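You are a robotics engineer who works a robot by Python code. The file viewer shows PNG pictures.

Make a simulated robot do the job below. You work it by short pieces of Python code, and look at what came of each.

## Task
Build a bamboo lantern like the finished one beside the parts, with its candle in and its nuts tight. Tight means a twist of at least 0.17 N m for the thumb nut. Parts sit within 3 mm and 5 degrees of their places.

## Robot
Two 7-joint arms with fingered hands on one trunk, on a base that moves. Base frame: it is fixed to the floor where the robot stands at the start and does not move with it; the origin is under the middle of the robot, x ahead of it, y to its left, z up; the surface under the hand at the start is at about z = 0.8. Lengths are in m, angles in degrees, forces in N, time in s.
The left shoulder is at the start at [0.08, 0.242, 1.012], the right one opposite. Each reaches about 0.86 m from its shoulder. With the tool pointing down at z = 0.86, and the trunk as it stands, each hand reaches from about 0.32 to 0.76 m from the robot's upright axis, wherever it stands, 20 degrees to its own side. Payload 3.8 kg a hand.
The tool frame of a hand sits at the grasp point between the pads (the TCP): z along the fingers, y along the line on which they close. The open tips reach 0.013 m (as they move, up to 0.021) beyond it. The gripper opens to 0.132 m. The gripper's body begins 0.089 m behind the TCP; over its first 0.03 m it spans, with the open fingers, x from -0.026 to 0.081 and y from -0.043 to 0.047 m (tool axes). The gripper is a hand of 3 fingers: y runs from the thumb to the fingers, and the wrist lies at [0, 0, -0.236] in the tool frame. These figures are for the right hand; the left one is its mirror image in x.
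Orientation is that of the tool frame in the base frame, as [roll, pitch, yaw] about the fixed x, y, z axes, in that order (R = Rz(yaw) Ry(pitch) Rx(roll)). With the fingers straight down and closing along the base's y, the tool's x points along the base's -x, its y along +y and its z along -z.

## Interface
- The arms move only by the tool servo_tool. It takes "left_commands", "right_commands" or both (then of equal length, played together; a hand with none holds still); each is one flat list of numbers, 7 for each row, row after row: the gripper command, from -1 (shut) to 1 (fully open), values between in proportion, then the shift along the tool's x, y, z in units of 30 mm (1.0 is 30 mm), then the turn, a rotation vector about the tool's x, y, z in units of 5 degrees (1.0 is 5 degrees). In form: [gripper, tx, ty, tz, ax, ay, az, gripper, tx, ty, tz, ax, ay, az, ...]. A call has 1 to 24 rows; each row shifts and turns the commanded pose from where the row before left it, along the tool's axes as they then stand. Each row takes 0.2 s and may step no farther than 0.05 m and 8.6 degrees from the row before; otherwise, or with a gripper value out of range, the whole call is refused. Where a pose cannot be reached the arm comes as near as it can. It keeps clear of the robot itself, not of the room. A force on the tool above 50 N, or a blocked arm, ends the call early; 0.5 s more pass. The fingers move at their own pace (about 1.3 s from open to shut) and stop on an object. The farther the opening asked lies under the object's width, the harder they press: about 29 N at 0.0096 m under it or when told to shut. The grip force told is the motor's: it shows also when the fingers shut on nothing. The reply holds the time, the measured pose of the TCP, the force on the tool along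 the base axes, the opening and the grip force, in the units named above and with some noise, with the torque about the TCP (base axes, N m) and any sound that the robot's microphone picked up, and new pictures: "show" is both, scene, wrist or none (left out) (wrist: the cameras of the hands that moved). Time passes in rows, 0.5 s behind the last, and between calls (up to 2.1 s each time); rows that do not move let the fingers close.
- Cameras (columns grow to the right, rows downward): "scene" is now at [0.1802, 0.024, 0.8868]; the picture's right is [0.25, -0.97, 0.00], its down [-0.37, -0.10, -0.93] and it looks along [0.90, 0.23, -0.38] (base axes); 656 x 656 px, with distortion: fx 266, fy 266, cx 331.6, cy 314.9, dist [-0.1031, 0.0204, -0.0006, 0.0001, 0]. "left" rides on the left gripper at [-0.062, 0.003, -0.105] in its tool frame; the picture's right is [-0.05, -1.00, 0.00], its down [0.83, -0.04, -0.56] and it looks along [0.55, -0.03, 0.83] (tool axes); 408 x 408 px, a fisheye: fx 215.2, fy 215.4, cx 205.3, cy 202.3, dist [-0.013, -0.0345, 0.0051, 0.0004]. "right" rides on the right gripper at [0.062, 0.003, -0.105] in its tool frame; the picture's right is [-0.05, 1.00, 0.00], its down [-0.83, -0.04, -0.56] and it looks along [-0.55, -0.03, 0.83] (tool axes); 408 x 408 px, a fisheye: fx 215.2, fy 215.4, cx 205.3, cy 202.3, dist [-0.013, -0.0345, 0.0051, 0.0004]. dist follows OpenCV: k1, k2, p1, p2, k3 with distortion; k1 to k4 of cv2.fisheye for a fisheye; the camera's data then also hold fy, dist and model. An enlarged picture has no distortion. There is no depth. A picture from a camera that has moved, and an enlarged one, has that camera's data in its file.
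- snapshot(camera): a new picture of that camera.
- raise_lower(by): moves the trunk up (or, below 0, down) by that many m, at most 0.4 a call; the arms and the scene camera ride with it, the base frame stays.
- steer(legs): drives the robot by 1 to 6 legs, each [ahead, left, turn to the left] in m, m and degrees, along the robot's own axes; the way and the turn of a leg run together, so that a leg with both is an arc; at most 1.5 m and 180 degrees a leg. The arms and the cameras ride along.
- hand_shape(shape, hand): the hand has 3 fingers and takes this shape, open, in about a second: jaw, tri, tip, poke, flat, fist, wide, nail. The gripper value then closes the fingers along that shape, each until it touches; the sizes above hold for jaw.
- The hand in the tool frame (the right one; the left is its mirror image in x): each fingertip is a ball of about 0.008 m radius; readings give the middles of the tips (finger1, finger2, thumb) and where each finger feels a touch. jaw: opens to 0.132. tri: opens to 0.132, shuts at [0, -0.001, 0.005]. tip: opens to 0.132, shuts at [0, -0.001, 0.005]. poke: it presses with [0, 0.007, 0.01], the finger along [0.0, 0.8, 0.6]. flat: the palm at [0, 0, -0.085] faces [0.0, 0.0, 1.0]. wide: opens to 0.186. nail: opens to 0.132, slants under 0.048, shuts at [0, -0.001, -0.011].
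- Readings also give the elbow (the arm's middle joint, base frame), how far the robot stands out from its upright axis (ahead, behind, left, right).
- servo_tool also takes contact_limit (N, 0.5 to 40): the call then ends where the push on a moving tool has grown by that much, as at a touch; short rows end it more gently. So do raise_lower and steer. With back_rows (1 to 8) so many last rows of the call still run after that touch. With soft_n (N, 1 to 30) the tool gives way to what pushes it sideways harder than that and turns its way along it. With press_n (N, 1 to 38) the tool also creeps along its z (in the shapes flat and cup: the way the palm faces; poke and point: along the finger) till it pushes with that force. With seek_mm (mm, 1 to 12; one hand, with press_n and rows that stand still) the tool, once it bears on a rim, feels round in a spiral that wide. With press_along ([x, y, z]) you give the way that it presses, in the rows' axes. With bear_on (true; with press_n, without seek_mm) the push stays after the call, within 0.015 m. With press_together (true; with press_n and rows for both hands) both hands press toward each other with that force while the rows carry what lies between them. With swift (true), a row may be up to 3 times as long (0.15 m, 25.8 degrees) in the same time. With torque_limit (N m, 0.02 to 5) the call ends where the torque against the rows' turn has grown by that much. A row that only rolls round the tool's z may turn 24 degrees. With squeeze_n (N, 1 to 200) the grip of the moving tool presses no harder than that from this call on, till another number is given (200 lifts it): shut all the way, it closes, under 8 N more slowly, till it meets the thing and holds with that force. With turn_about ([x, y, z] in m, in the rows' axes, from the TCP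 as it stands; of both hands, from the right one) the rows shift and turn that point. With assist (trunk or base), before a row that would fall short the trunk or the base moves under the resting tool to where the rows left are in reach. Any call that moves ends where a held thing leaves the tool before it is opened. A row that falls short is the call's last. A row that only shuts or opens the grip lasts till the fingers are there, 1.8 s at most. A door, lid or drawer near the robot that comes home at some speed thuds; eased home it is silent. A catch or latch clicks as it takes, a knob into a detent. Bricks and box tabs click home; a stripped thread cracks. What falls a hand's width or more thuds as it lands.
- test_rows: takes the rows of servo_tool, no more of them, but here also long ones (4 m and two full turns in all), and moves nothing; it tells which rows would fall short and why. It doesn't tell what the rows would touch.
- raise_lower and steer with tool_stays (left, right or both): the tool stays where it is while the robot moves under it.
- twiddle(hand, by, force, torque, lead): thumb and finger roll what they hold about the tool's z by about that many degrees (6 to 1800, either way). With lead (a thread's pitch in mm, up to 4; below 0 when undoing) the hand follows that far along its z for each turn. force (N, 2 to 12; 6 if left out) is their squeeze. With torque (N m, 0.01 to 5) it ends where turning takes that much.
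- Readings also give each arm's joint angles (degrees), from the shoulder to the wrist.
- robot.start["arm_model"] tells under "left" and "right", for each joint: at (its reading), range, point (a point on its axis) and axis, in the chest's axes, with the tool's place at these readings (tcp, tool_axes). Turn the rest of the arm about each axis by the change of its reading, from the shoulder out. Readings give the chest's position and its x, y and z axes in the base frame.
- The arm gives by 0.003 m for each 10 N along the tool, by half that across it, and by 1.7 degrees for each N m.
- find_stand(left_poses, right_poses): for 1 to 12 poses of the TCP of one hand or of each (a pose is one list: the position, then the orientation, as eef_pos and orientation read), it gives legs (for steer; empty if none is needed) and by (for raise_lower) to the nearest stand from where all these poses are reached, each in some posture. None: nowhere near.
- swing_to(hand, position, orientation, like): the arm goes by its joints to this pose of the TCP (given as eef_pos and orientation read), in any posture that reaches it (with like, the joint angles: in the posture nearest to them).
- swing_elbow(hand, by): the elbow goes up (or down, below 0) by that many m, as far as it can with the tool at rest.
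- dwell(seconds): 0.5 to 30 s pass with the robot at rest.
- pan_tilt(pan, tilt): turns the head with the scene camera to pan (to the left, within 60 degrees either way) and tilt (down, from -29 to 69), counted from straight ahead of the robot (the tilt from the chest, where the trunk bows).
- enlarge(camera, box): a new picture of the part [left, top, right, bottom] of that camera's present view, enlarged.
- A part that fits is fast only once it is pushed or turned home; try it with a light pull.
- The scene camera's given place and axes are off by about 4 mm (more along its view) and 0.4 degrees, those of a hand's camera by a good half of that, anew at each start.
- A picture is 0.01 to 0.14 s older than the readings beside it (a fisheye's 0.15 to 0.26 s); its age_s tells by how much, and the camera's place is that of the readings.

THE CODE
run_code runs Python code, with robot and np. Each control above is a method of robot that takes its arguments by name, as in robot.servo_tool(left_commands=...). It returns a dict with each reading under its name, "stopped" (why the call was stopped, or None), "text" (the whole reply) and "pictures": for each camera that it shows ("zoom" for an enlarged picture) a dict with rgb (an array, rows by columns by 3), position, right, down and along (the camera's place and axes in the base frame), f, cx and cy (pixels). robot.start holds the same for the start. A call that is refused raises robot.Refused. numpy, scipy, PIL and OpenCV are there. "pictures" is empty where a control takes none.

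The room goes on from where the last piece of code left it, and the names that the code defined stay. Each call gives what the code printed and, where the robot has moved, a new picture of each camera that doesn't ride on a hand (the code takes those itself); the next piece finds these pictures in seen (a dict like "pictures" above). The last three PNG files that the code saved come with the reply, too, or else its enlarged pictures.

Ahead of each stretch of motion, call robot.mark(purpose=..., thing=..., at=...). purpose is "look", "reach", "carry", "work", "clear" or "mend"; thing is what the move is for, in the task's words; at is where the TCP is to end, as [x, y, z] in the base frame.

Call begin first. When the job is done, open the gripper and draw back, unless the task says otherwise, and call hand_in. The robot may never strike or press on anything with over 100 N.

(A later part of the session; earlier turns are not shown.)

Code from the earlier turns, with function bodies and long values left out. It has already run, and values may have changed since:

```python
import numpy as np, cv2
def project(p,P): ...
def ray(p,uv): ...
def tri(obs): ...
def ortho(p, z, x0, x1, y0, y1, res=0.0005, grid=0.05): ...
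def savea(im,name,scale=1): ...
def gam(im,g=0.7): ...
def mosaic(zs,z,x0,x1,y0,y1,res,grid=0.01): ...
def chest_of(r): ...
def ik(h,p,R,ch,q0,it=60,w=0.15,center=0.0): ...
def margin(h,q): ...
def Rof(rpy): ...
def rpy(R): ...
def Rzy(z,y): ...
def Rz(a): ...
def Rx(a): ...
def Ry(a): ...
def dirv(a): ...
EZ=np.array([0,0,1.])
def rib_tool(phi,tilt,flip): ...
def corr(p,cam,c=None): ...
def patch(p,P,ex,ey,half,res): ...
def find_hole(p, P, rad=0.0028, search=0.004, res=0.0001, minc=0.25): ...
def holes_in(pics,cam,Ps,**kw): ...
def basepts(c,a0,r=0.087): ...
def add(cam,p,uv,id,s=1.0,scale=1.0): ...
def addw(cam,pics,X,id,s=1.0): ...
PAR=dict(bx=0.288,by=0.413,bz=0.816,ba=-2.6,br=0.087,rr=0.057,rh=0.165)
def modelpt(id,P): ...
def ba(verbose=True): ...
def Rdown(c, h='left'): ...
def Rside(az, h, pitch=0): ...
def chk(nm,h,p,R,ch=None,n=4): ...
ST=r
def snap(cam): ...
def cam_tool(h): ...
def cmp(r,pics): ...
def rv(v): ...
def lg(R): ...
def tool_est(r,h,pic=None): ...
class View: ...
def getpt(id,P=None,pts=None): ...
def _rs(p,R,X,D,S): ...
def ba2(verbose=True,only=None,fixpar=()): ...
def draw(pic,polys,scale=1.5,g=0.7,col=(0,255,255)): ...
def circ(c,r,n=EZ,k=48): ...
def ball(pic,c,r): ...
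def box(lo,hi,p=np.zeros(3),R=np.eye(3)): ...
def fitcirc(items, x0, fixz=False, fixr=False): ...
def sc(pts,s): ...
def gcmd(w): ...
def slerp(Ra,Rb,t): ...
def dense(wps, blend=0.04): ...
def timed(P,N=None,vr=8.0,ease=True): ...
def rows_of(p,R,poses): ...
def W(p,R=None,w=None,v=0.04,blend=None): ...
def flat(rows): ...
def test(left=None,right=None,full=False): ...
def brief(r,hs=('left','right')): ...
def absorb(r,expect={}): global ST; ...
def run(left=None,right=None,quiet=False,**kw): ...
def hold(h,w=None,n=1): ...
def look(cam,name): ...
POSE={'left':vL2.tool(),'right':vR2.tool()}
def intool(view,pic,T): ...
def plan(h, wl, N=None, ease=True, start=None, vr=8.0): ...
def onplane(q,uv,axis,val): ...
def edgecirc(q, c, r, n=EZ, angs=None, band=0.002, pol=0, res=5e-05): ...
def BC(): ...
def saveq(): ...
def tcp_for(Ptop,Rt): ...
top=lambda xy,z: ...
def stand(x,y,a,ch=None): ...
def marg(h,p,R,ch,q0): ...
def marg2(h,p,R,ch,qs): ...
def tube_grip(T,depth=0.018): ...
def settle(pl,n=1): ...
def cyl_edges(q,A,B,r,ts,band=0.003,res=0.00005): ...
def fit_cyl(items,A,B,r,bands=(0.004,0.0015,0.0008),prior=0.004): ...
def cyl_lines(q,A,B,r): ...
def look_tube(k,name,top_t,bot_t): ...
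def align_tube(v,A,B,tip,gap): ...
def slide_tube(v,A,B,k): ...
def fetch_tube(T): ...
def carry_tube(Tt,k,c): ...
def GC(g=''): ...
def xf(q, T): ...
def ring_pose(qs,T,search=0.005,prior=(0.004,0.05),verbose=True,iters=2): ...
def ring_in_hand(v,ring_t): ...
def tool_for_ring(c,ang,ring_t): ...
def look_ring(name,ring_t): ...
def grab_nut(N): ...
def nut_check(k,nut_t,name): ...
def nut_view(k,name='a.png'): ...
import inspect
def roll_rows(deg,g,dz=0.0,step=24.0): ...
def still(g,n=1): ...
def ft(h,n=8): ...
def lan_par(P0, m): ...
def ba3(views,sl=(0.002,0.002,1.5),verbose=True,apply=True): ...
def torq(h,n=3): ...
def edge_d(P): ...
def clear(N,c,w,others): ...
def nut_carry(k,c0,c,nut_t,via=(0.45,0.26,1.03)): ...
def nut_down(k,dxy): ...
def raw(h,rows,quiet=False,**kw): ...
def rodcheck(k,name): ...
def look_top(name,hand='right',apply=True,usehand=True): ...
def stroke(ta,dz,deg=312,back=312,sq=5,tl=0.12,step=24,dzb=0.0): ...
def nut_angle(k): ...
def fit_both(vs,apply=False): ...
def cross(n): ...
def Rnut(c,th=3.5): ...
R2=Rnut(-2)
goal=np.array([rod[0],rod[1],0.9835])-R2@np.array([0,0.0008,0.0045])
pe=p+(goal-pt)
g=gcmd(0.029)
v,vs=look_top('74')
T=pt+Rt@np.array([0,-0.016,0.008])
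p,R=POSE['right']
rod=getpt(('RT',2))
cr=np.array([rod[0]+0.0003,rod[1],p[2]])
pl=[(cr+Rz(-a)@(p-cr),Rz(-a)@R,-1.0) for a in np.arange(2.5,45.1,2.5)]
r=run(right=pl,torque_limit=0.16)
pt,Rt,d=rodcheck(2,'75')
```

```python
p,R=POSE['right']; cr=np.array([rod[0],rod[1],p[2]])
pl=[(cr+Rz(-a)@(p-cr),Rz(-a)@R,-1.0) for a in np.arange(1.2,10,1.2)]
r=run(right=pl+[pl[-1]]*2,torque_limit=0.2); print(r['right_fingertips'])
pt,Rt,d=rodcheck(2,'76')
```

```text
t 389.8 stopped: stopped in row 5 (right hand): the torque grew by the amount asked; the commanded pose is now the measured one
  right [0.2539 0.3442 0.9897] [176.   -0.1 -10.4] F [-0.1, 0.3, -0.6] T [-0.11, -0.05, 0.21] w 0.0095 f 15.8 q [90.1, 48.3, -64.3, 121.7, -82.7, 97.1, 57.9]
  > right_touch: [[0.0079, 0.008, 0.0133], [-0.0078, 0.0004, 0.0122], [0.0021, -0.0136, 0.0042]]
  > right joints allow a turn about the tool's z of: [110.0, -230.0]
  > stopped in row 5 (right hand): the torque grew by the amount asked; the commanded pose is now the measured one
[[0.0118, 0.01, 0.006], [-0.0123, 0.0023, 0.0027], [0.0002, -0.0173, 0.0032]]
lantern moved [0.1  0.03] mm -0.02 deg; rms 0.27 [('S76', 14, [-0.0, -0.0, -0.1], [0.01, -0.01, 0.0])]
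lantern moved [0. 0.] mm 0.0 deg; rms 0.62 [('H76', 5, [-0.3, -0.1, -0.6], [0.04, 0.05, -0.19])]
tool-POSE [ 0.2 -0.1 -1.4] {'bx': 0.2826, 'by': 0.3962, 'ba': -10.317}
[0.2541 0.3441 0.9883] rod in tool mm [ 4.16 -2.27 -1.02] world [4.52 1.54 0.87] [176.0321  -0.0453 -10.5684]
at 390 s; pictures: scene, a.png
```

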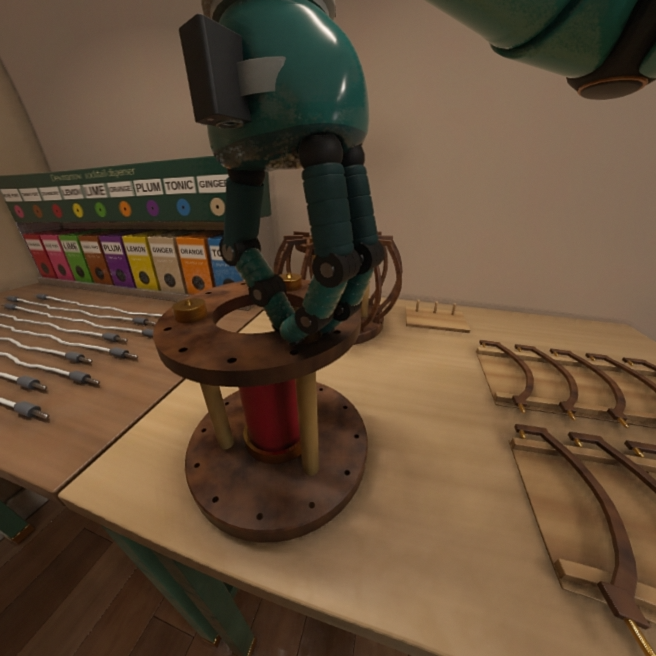

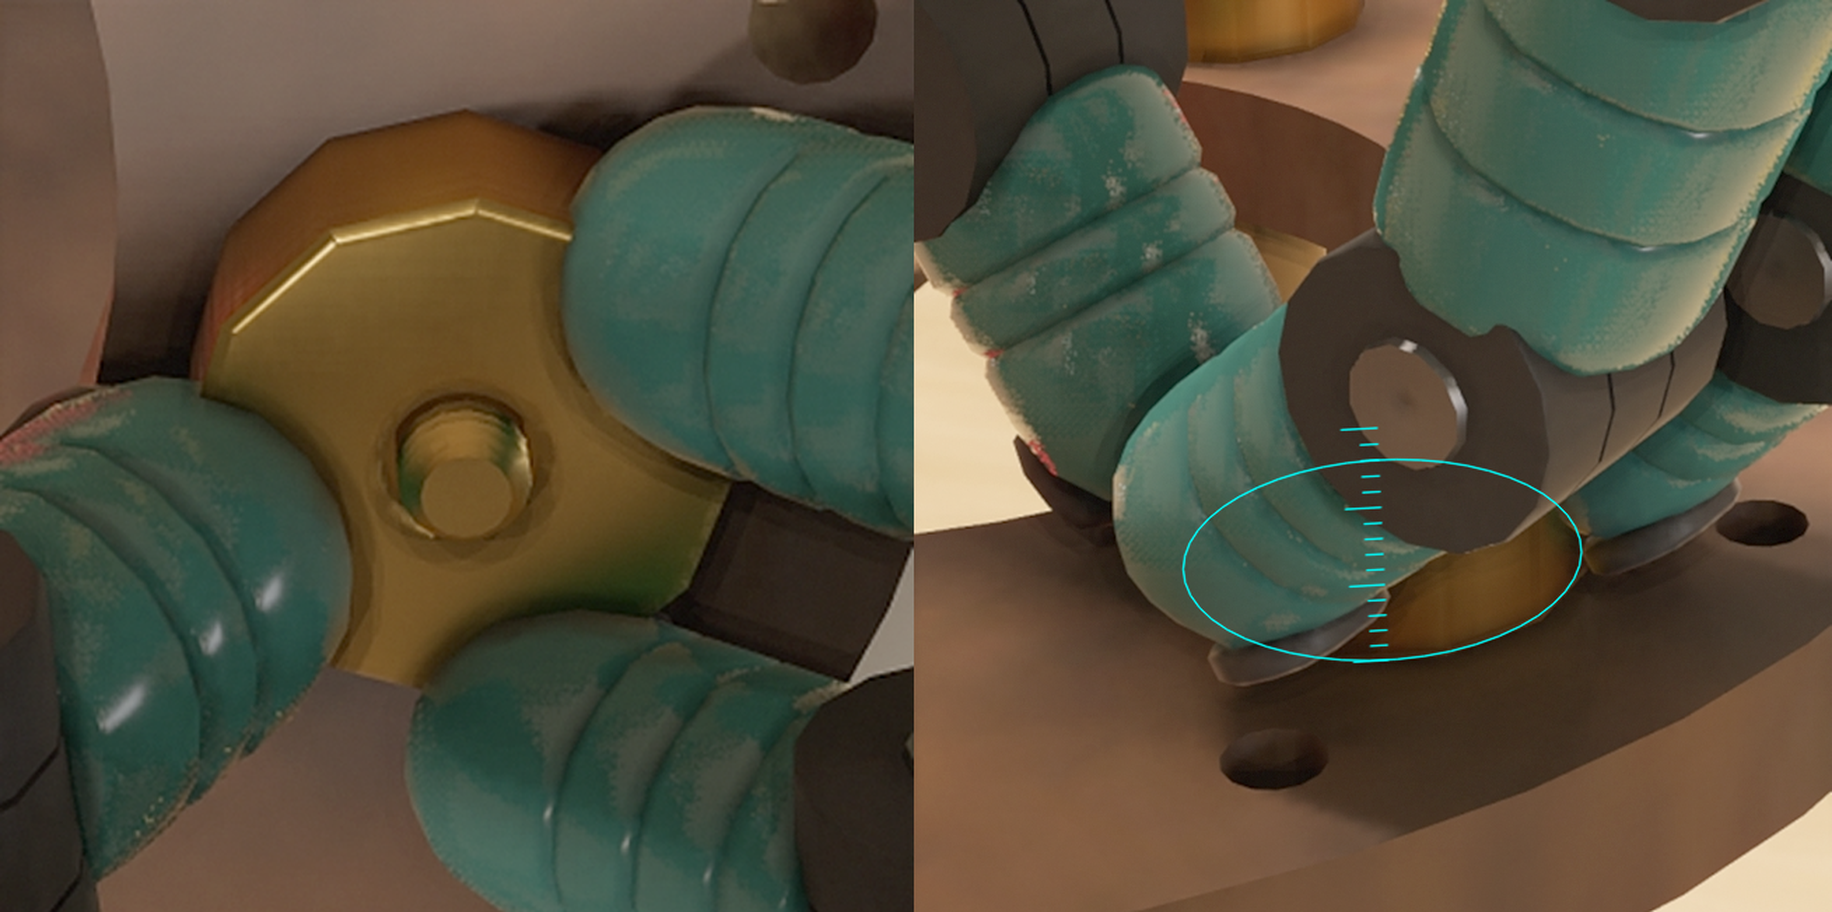

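```python
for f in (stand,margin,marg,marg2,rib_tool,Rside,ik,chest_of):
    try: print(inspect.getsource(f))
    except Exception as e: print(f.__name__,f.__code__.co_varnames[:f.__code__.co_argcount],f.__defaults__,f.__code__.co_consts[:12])
print([ (j['range'],j['at']) for j in robot.start['arm_model']['left']['joints']] if 'joints' in robot.start['arm_model']['left'] else robot.start['arm_model']['left'])
print(chest_of(ST), stand(-0.039,0.169,44.8))
```

```text
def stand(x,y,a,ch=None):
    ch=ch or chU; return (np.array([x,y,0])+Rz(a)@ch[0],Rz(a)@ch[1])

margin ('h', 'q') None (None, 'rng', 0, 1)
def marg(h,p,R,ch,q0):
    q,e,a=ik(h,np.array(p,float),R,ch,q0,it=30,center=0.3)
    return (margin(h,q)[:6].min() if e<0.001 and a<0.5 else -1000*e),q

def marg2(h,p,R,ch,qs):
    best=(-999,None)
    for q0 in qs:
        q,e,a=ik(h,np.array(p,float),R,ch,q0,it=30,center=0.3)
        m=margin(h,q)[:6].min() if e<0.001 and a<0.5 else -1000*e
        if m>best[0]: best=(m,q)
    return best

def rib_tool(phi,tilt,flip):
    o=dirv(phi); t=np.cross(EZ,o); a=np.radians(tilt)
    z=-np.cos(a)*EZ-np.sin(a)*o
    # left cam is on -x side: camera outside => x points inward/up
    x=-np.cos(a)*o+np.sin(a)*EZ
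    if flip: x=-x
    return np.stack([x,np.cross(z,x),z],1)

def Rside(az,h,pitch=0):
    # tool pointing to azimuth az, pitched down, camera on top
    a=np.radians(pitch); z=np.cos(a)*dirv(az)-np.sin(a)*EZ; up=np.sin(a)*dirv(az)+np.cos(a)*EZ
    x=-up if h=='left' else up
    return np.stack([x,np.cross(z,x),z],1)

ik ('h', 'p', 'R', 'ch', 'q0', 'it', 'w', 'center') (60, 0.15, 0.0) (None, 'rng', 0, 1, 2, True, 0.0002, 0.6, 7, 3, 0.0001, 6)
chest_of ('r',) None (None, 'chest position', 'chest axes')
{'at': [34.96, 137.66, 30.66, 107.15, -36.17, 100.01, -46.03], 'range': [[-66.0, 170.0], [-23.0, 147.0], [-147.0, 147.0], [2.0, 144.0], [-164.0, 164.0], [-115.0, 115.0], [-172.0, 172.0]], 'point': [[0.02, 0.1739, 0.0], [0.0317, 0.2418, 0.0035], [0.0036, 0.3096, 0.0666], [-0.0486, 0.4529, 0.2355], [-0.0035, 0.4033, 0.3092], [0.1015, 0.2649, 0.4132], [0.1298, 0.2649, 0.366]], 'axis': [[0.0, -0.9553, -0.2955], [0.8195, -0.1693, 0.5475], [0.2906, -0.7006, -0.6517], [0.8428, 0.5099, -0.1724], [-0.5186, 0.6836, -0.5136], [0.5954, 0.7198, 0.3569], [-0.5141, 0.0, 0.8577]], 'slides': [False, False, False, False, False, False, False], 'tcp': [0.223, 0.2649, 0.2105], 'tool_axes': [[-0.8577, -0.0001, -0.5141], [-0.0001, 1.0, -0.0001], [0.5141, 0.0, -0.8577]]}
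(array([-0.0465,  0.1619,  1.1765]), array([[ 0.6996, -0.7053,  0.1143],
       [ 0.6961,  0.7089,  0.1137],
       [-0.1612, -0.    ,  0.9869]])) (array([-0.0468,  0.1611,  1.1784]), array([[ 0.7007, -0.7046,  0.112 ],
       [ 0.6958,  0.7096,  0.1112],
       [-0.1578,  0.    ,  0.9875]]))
at 390 s; pictures: none, as the robot has not moved
```

```python
U0=dirv(5.7); RO=dirv(5.7-90)
def apex(i): # nominal
    return np.array([0.315,0.074,0.8174])+(i%6)*np.array([0.0063,-0.0612,0])+(i//6)*np.array([0.196,0.0205,0])
def evalstand(x,y,a,SL,psi,verbose=False):
    ch=stand(x,y,a); out={}
    qR=np.array([85,70,-65,100,-88,90,0.]); qL=np.array([85,70,-65,100,-88,90,0.])
    m=[];q7=[]
    for i in (0,2,5,6,8,11):
        mm,q=marg('right',apex(i)+0.005*EZ,Rdown(5.7,'right'),ch,qR); m.append(mm); q7.append(q[6])
        if verbose: print('pick',i,round(mm),q.round())
    out['pick']=(round(min(m)),round(min(q7)),round(max(q7)))
    rh=dirv(psi-90); SR=SL+0.035*rh-0.076*EZ
    mm,q=marg('right',SR,Rside(psi,'right'),ch,np.array([60,70,-65,100,-88,20,0.])); out['SR']=(round(mm),q.round().tolist())
    mm,qs=marg('left',SL,Rdown(psi-90,'left'),ch,qL); out['SL']=(round(mm),qs.round().tolist())
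    m=[];c0=[]
    for k in range(12):
        phi=PAR['ba']+30*k; P=BC()+0.087*dirv(phi)+0.17*EZ
        mm,q=marg('left',P,Rdown(20,'left'),ch,qL); m.append(mm); c0.append(round((q[6]+phi-20+180)%360-180))
        if verbose: print('ins',k,round(phi),round(mm),q.round())
    out['ins']=(round(min(m)),c0)
    cam=np.array([x,y])+0.2*dirv(a)[:2]; out['head']=(round(float(np.linalg.norm(cam-BC()[:2])),3),round(float(np.linalg.norm(cam-SL[:2])),3))
    return out
for st in ((-0.07,0.17,22),(-0.10,0.14,22),(-0.10,0.16,10),(-0.11,0.18,30),(-0.08,0.10,30),(-0.10,0.2,0)):
    print(st,evalstand(*st,np.array([0.31,0.19,1.01]),70))
```

```text
(-0.07, 0.17, 22) {'pick': (12, -77, 1), 'SR': (18, [6.0, 66.0, -37.0, 126.0, -122.0, -15.0, -102.0]), 'SL': (35, [117.0, 19.0, -84.0, 88.0, -72.0, 80.0, -41.0]), 'ins': (16, [-55, -30, -1, 31, 67, 105, 144, -179, -148, -122, -100, -78]), 'head': (0.225, 0.202)}
(-0.1, 0.14, 22) {'pick': (18, -77, -1), 'SR': (23, [13.0, 62.0, -38.0, 121.0, -121.0, -10.0, -101.0]), 'SL': (34, [115.0, 21.0, -85.0, 83.0, -72.0, 81.0, -48.0]), 'ins': (23, [-64, -38, -9, 23, 59, 96, 135, 172, -156, -130, -107, -86]), 'head': (0.268, 0.226)}
(-0.1, 0.16, 10) {'pick': (28, -88, -10), 'SR': (30, [39.0, 63.0, -64.0, 114.0, -120.0, -18.0, -95.0]), 'SL': (34, [113.0, 32.0, -85.0, 93.0, -74.0, 81.0, -37.0]), 'ins': (12, [-52, -27, 1, 33, 68, 106, 146, -177, -145, -119, -96, -75]), 'head': (0.274, 0.213)}
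(-0.11, 0.18, 30) {'pick': (15, -85, -3), 'SR': (20, [-5.0, 72.0, -28.0, 124.0, -123.0, -22.0, -97.0]), 'SL': (27, [119.0, 4.0, -83.0, 66.0, -70.0, 83.0, -56.0]), 'ins': (30, [-69, -43, -12, 22, 58, 97, 135, 170, -159, -134, -112, -91]), 'head': (0.248, 0.263)}
(-0.08, 0.1, 30) {'pick': (10, -66, 11), 'SR': (17, [-3.0, 47.0, -22.0, 127.0, -125.0, 2.0, -109.0]), 'SL': (34, [116.0, 20.0, -84.0, 84.0, -72.0, 81.0, -53.0]), 'ins': (27, [-72, -47, -18, 14, 49, 87, 125, 163, -165, -138, -115, -94]), 'head': (0.273, 0.217)}
(-0.1, 0.2, 0) {'pick': (-25, -98, -21), 'SR': (37, [60.0, 61.0, -86.0, 107.0, -123.0, -29.0, -84.0]), 'SL': (34, [112.0, 37.0, -85.0, 98.0, -74.0, 81.0, -28.0]), 'ins': (4, [-41, -16, 12, 44, 79, 118, 159, -164, -133, -108, -86, -64]), 'head': (0.268, 0.21)}
at 390 s; pictures: none, as the robot has not moved
```

```python
for st in ((-0.11,0.10,24),(-0.12,0.10,28),(-0.11,0.08,22),(-0.10,0.08,26),(-0.12,0.12,30),(-0.11,0.11,27),(-0.10,0.06,24)):
    print(st,evalstand(*st,np.array([0.31,0.19,1.01]),75))
```

```text
(-0.11, 0.1, 24) {'pick': (20, -72, 1), 'SR': (27, [23.0, 62.0, -47.0, 117.0, -120.0, -13.0, -99.0]), 'SL': (33, [114.0, 23.0, -85.0, 82.0, -73.0, 82.0, -49.0]), 'ins': (28, [-72, -47, -18, 15, 50, 88, 126, 163, -164, -137, -115, -94]), 'head': (0.3, 0.237)}
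(-0.12, 0.1, 28) {'pick': (19, -73, 1), 'SR': (26, [17.0, 64.0, -41.0, 118.0, -121.0, -13.0, -98.0]), 'SL': (33, [115.0, 17.0, -85.0, 74.0, -72.0, 82.0, -54.0]), 'ins': (29, [-78, -53, -23, 10, 46, 84, 123, 159, -169, -142, -120, -99]), 'head': (0.303, 0.253)}
(-0.11, 0.08, 22) {'pick': (22, -70, 1), 'SR': (29, [27.0, 57.0, -48.0, 115.0, -120.0, -9.0, -100.0]), 'SL': (34, [113.0, 28.0, -86.0, 86.0, -73.0, 81.0, -48.0]), 'ins': (27, [-72, -48, -19, 13, 48, 85, 124, 161, -166, -138, -115, -94]), 'head': (0.318, 0.237)}
(-0.1, 0.08, 26) {'pick': (17, -67, 6), 'SR': (25, [17.0, 56.0, -39.0, 119.0, -121.0, -6.0, -103.0]), 'SL': (34, [114.0, 25.0, -85.0, 84.0, -73.0, 81.0, -50.0]), 'ins': (29, [-74, -50, -21, 11, 46, 84, 123, 160, -167, -140, -117, -96]), 'head': (0.306, 0.231)}
(-0.12, 0.12, 30) {'pick': (17, -76, 1), 'SR': (24, [12.0, 69.0, -39.0, 120.0, -122.0, -18.0, -96.0]), 'SL': (32, [117.0, 12.0, -85.0, 70.0, -71.0, 83.0, -55.0]), 'ins': (29, [-77, -52, -22, 12, 48, 86, 125, 161, -167, -141, -119, -99]), 'head': (0.289, 0.259)}
(-0.11, 0.11, 27) {'pick': (17, -73, 2), 'SR': (25, [17.0, 65.0, -42.0, 119.0, -121.0, -14.0, -98.0]), 'SL': (33, [115.0, 18.0, -85.0, 78.0, -72.0, 82.0, -51.0]), 'ins': (30, [-73, -48, -19, 14, 50, 88, 126, 163, -165, -139, -116, -95]), 'head': (0.29, 0.242)}
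(-0.1, 0.06, 24) {'pick': (20, -64, 5), 'SR': (28, [21.0, 51.0, -40.0, 116.0, -121.0, -2.0, -104.0]), 'SL': (34, [113.0, 30.0, -85.0, 88.0, -73.0, 81.0, -50.0]), 'ins': (27, [-75, -51, -23, 9, 44, 81, 120, 158, -169, -141, -118, -97]), 'head': (0.324, 0.232)}
at 390 s; pictures: none, as the robot has not moved
```

```python
robot.mark(purpose='clear',thing='thumb nut',at=[0.255,0.34,1.03])
g=gcmd(0.038)
r=raw('right',[[g,0.001/0.03,0,-0.001/0.03,0,0,0]]+still(g,2),quiet=True); absorb(r,{'right':None}); print(r['right_ft_force'],r.get('right_touch'),r['right_gripper_width'])
p,R=POSE['right']
r=run(right=plan('right',[W(p+0.02*EZ,v=0.012,blend=0.01),W(p+[0.01,-0.01,0.042],Rdown(0,'right'),v=0.02)]))
def leg(tx,ty,ta):
    x,y,a=ST['robot x, y, heading']; th=np.radians(ta-a); d=(Rz(-a)@np.array([tx-x,ty-y,0]))
    v=Rz(-np.degrees(th)/2)@d/np.sinc(th/2/np.pi); return [float(v[0]),float(v[1]),float(ta-a)]
L=leg(-0.11,0.10,24); print(L)
robot.mark(purpose='reach',thing='rib',at=[0.315,0.074,0.85])
r=robot.steer(legs=[L]); absorb(r,{'left':None,'right':None}); brief(r); print(r['robot x, y, heading'])
r=robot.pan_tilt(pan=4,tilt=26); absorb(r); print(r['head pan, tilt'])
```

```text
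[-0.1, 0.2, 0.1] None 0.0416
t 392.4 stopped: None
  right [0.2669 0.3333 1.0321] [-179.8   -0.1    0. ] F [-0.8, -0.6, 0.0] T [-0.02, -0.01, 0.0] w 0.037 f 0.0 q [91.7, 53.9, -58.5, 125.2, -79.3, 98.4, 46.8]
  > right joints allow a turn about the tool's z of: [130.0, -220.0]
[-0.09788086446179112, -0.016943544046690483, -20.799999999999997]
t 394.2 stopped: None
  left [-0.0134  0.5968  1.0392] [-171.7   -0.   164.2] F [1.0, -0.2, -0.4] T [0.0, -0.02, -0.01] w 0.0681 f 0.1 q [83.7, 114.9, -72.2, 120.9, -63.5, 86.1, -105.0]
  right [0.2347 0.1451 1.0326] [-179.8   -0.1  -20.7] F [0.3, 0.4, 0.2] T [-0.03, 0.01, 0.04] w 0.037 f 0.2 q [91.8, 53.8, -58.6, 125.1, -79.3, 98.4, 46.9]
[-0.1113, 0.099, 24.3]
[3.9, 25.9]
at 396 s; pictures: scene
```

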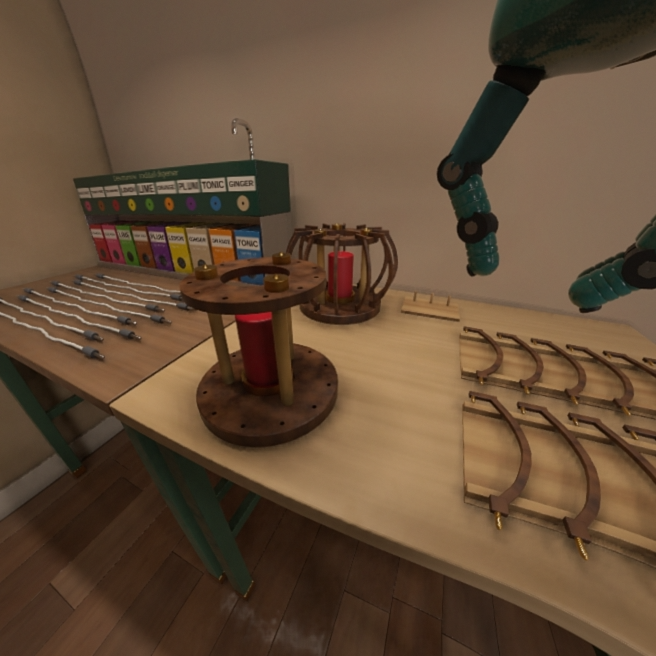

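```python
v,vs=look_top('77',usehand=False); fit_both(vs,apply=True)
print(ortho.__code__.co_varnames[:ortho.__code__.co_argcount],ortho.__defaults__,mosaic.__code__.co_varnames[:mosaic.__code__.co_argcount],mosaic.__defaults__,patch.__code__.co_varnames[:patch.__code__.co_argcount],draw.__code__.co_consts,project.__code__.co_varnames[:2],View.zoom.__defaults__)
M=apex(0)
zh=[v.zoom(M+U0*du+RO*dr,68) for du,dr in ((-0.08,-0.03),(0.06,-0.035))]
zs=[vs.zoom(M+U0*du+RO*dr,60) for du,dr in ((-0.08,-0.03),(0.06,-0.035))]
savea(np.hstack([cv2.resize(gam(z['rgb']),(656,656),interpolation=cv2.INTER_CUBIC) for z in zh]),'a.png',1.4)
savea(np.hstack([gam(z['rgb']) for z in zs]),'b.png',1.4)
savea(gam(v.pic['rgb']),'c.png',1.6)
```

```text
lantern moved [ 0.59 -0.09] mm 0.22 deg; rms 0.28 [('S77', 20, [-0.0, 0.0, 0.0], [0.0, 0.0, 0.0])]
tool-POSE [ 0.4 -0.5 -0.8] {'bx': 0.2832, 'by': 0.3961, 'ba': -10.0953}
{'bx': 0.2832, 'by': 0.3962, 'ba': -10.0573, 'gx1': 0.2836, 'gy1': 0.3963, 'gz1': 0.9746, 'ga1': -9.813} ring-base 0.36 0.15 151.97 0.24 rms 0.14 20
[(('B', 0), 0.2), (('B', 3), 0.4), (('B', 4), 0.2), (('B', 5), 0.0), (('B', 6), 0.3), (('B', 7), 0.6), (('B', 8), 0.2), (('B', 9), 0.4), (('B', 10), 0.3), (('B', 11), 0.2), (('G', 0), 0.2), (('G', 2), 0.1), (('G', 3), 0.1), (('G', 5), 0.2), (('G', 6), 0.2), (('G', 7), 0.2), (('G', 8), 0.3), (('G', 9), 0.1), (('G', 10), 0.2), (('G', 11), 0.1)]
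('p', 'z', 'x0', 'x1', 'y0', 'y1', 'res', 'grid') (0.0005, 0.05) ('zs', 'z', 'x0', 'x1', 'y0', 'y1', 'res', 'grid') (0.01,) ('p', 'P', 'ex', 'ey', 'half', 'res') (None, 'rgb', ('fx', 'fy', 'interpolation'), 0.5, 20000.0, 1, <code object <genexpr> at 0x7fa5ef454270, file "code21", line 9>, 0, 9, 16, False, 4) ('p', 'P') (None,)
at 396 s; pictures: a.png, b.png, c.png
```

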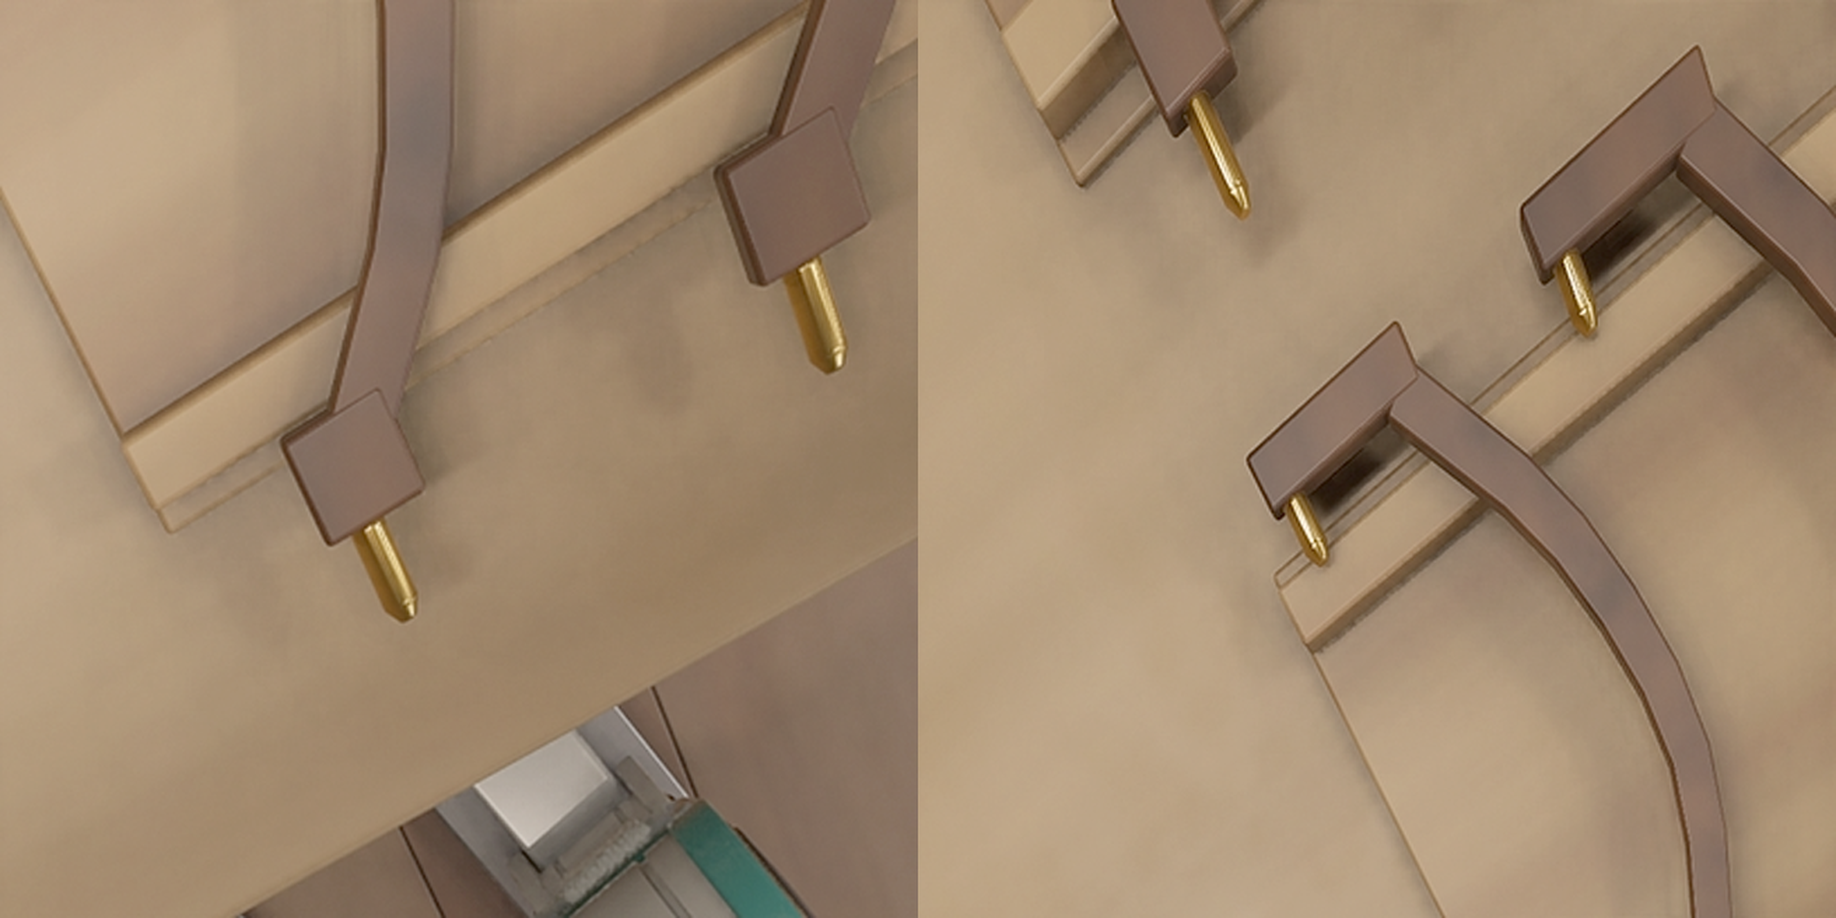

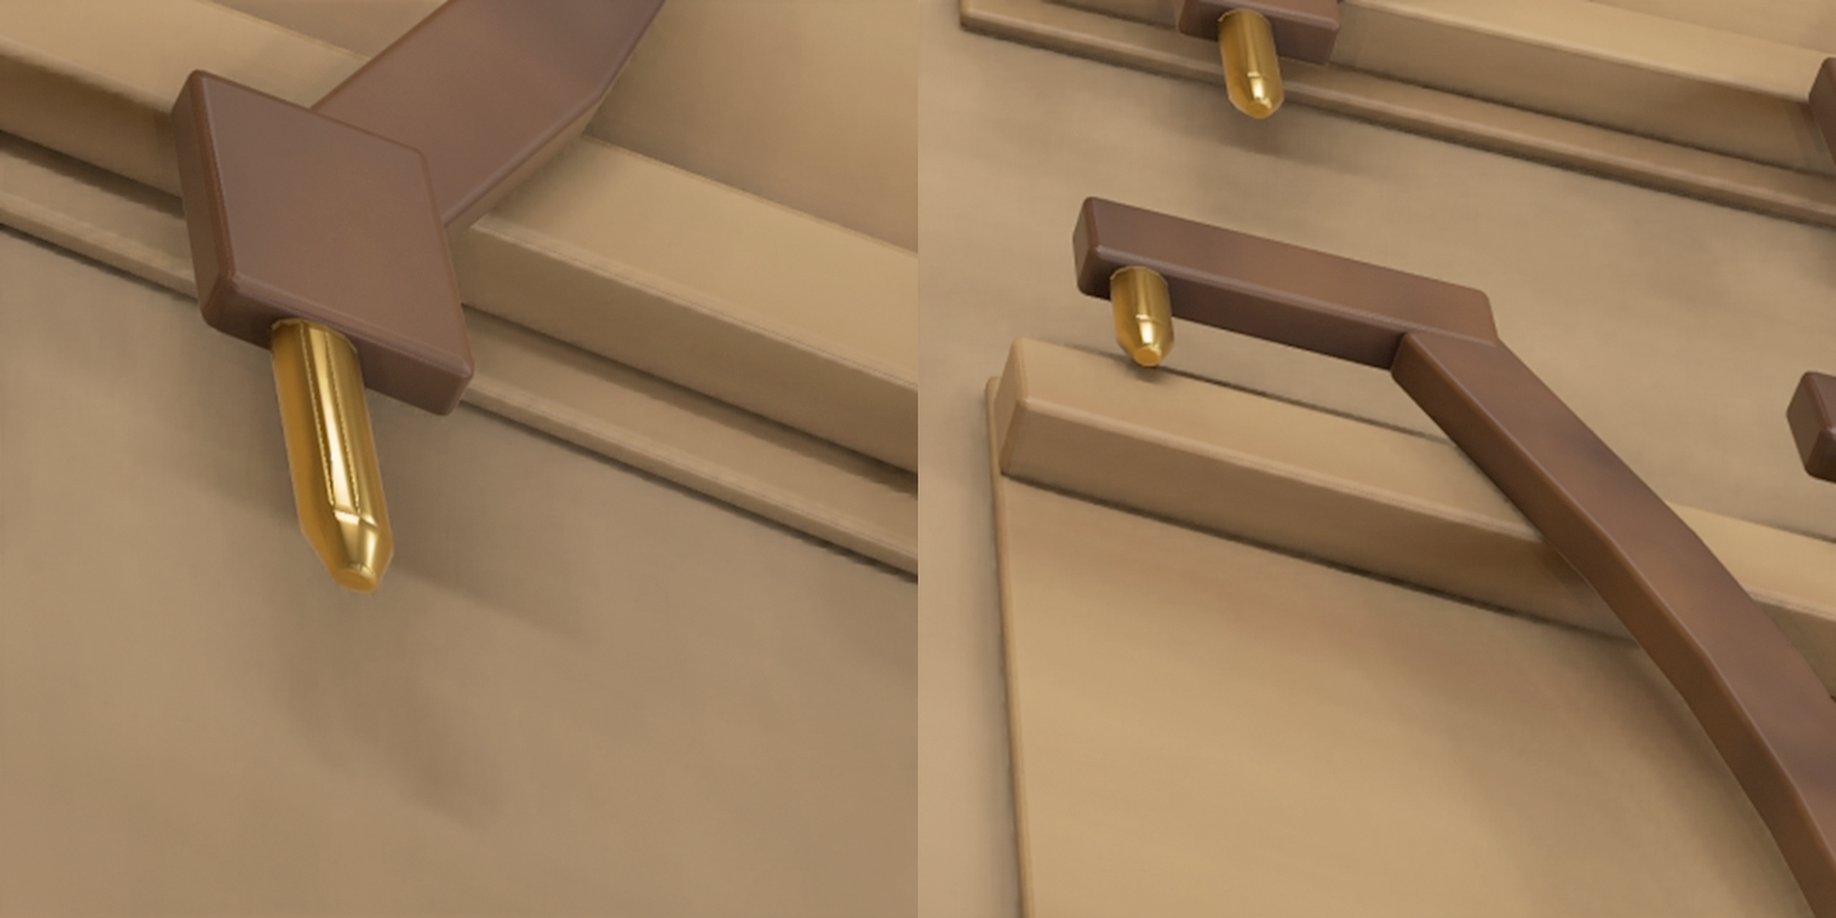

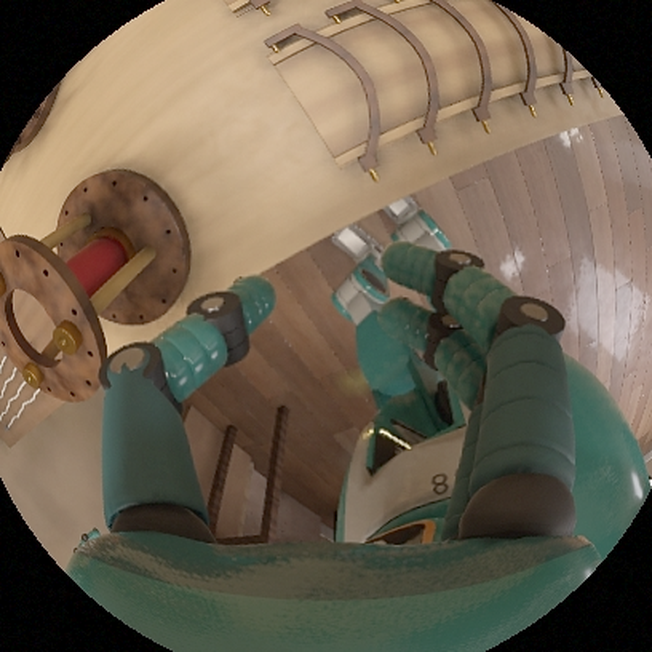

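```python
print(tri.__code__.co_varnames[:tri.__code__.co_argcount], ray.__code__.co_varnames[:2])
def tri2(obs):
    A=np.zeros((3,3)); b=np.zeros(3); L=[]
    for pic,uv in obs:
        d=np.array(ray(pic,np.array(uv,float))); d=d/np.linalg.norm(d); M=np.eye(3)-np.outer(d,d); A+=M; b+=M@pic['position']; L.append((M,np.array(pic['position'])))
    X=np.linalg.solve(A,b); return X,max(np.linalg.norm(M@(X-c)) for M,c in L)
h0,h1=[v.fix(z) for z in zh]; s0,s1=[vs.fix(z) for z in zs]; kh=656/408*1.4
def U(uv,k,off=0): return (np.array([uv[0]-off,uv[1]])+0.5)/k-0.5
for n,a,b in (('A1',(284,441),(196,72)),('A2',(379,390),(423,151)),('A3',(424,488),(471,372)),('A4',(333,541),(230,276)),('tip',(406,620),(357,578))):
    print(n,*tri2([(h0,U(a,kh)),(s0,U(b,1.4))]))
for n,a,b in (('T1',(1249,460),(1093,199)),('T2',(1396,322),(1488,293)),('T3',(1418,372),(1497,340)),('T4',(1277,506),(1096,255)),('tip',(1322,562),(1147,355))):
    print(n,*tri2([(h1,U(a,kh,918.4)),(s1,U(b,1.4,918.4))]))
```

```text
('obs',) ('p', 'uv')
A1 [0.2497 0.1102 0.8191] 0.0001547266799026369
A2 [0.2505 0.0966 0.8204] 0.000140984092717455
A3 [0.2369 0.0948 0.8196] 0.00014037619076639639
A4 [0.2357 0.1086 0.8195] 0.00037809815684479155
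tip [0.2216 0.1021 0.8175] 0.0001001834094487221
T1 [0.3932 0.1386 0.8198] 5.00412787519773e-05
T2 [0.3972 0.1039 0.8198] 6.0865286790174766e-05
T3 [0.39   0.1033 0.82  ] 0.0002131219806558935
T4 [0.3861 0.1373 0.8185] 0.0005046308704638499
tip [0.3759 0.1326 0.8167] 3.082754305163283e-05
at 396 s; pictures: none, as the robot has not moved
```

```python
def warp(pics,O,ex,ey,x0,x1,y0,y1,res):
    xs=np.arange(x0,x1,res); ys=np.arange(y1,y0,-res); X,Y=np.meshgrid(xs,ys); P=O+X[...,None]*ex+Y[...,None]*ey
    out=np.zeros(X.shape+(3,),np.uint8); best=np.full(X.shape,-1.0)
    for p in pics:
        uv=project(p,P.reshape(-1,3)).reshape(X.shape+(2,)).astype(np.float32); H,W_=p['rgb'].shape[:2]
        m=np.minimum(np.minimum(uv[...,0],W_-1-uv[...,0]),np.minimum(uv[...,1],H-1-uv[...,1])); m=np.nan_to_num(m,nan=-1)
        im=cv2.remap(p['rgb'],uv[...,0],uv[...,1],cv2.INTER_CUBIC); k=m>np.maximum(best,0); out[k]=im[k]; best[k]=m[k]
    return out
zh+= [v.zoom(M+U0*du+RO*dr,68) for du,dr in ((-0.03,0),(0.01,0))]; zs+=[vs.zoom(M+U0*du+RO*dr,90) for du,dr in ((-0.035,0),(0.015,0))]
uaz=6.07; eu=dirv(uaz); er=dirv(uaz-90); O=np.array([0.2216,0.1021,0.8197])+0.0147*eu-0.086*er
im=gam(warp([v.fix(z) for z in zh],O,eu,er,-0.02,0.165,0.06,0.135,0.0001)).copy()
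for h in np.arange(-0.02,0.165,0.01):
    x=int(round((h+0.02)/0.0001)); cv2.line(im,(x,0),(x,750),(0,255,255),1); cv2.putText(im,'%d'%round(h*1000),(x+2,14),0,0.5,(0,0,255),1)
for r_ in np.arange(0.06,0.135,0.01):
    y=int(round((0.135-r_)/0.0001)); cv2.line(im,(0,y),(1850,y),(0,255,255),1); cv2.putText(im,'%d'%round(r_*1000),(2,y-2),0,0.5,(0,0,255),1)
savea(im,'a.png',1)
```

```text
at 396 s; pictures: a.png
```

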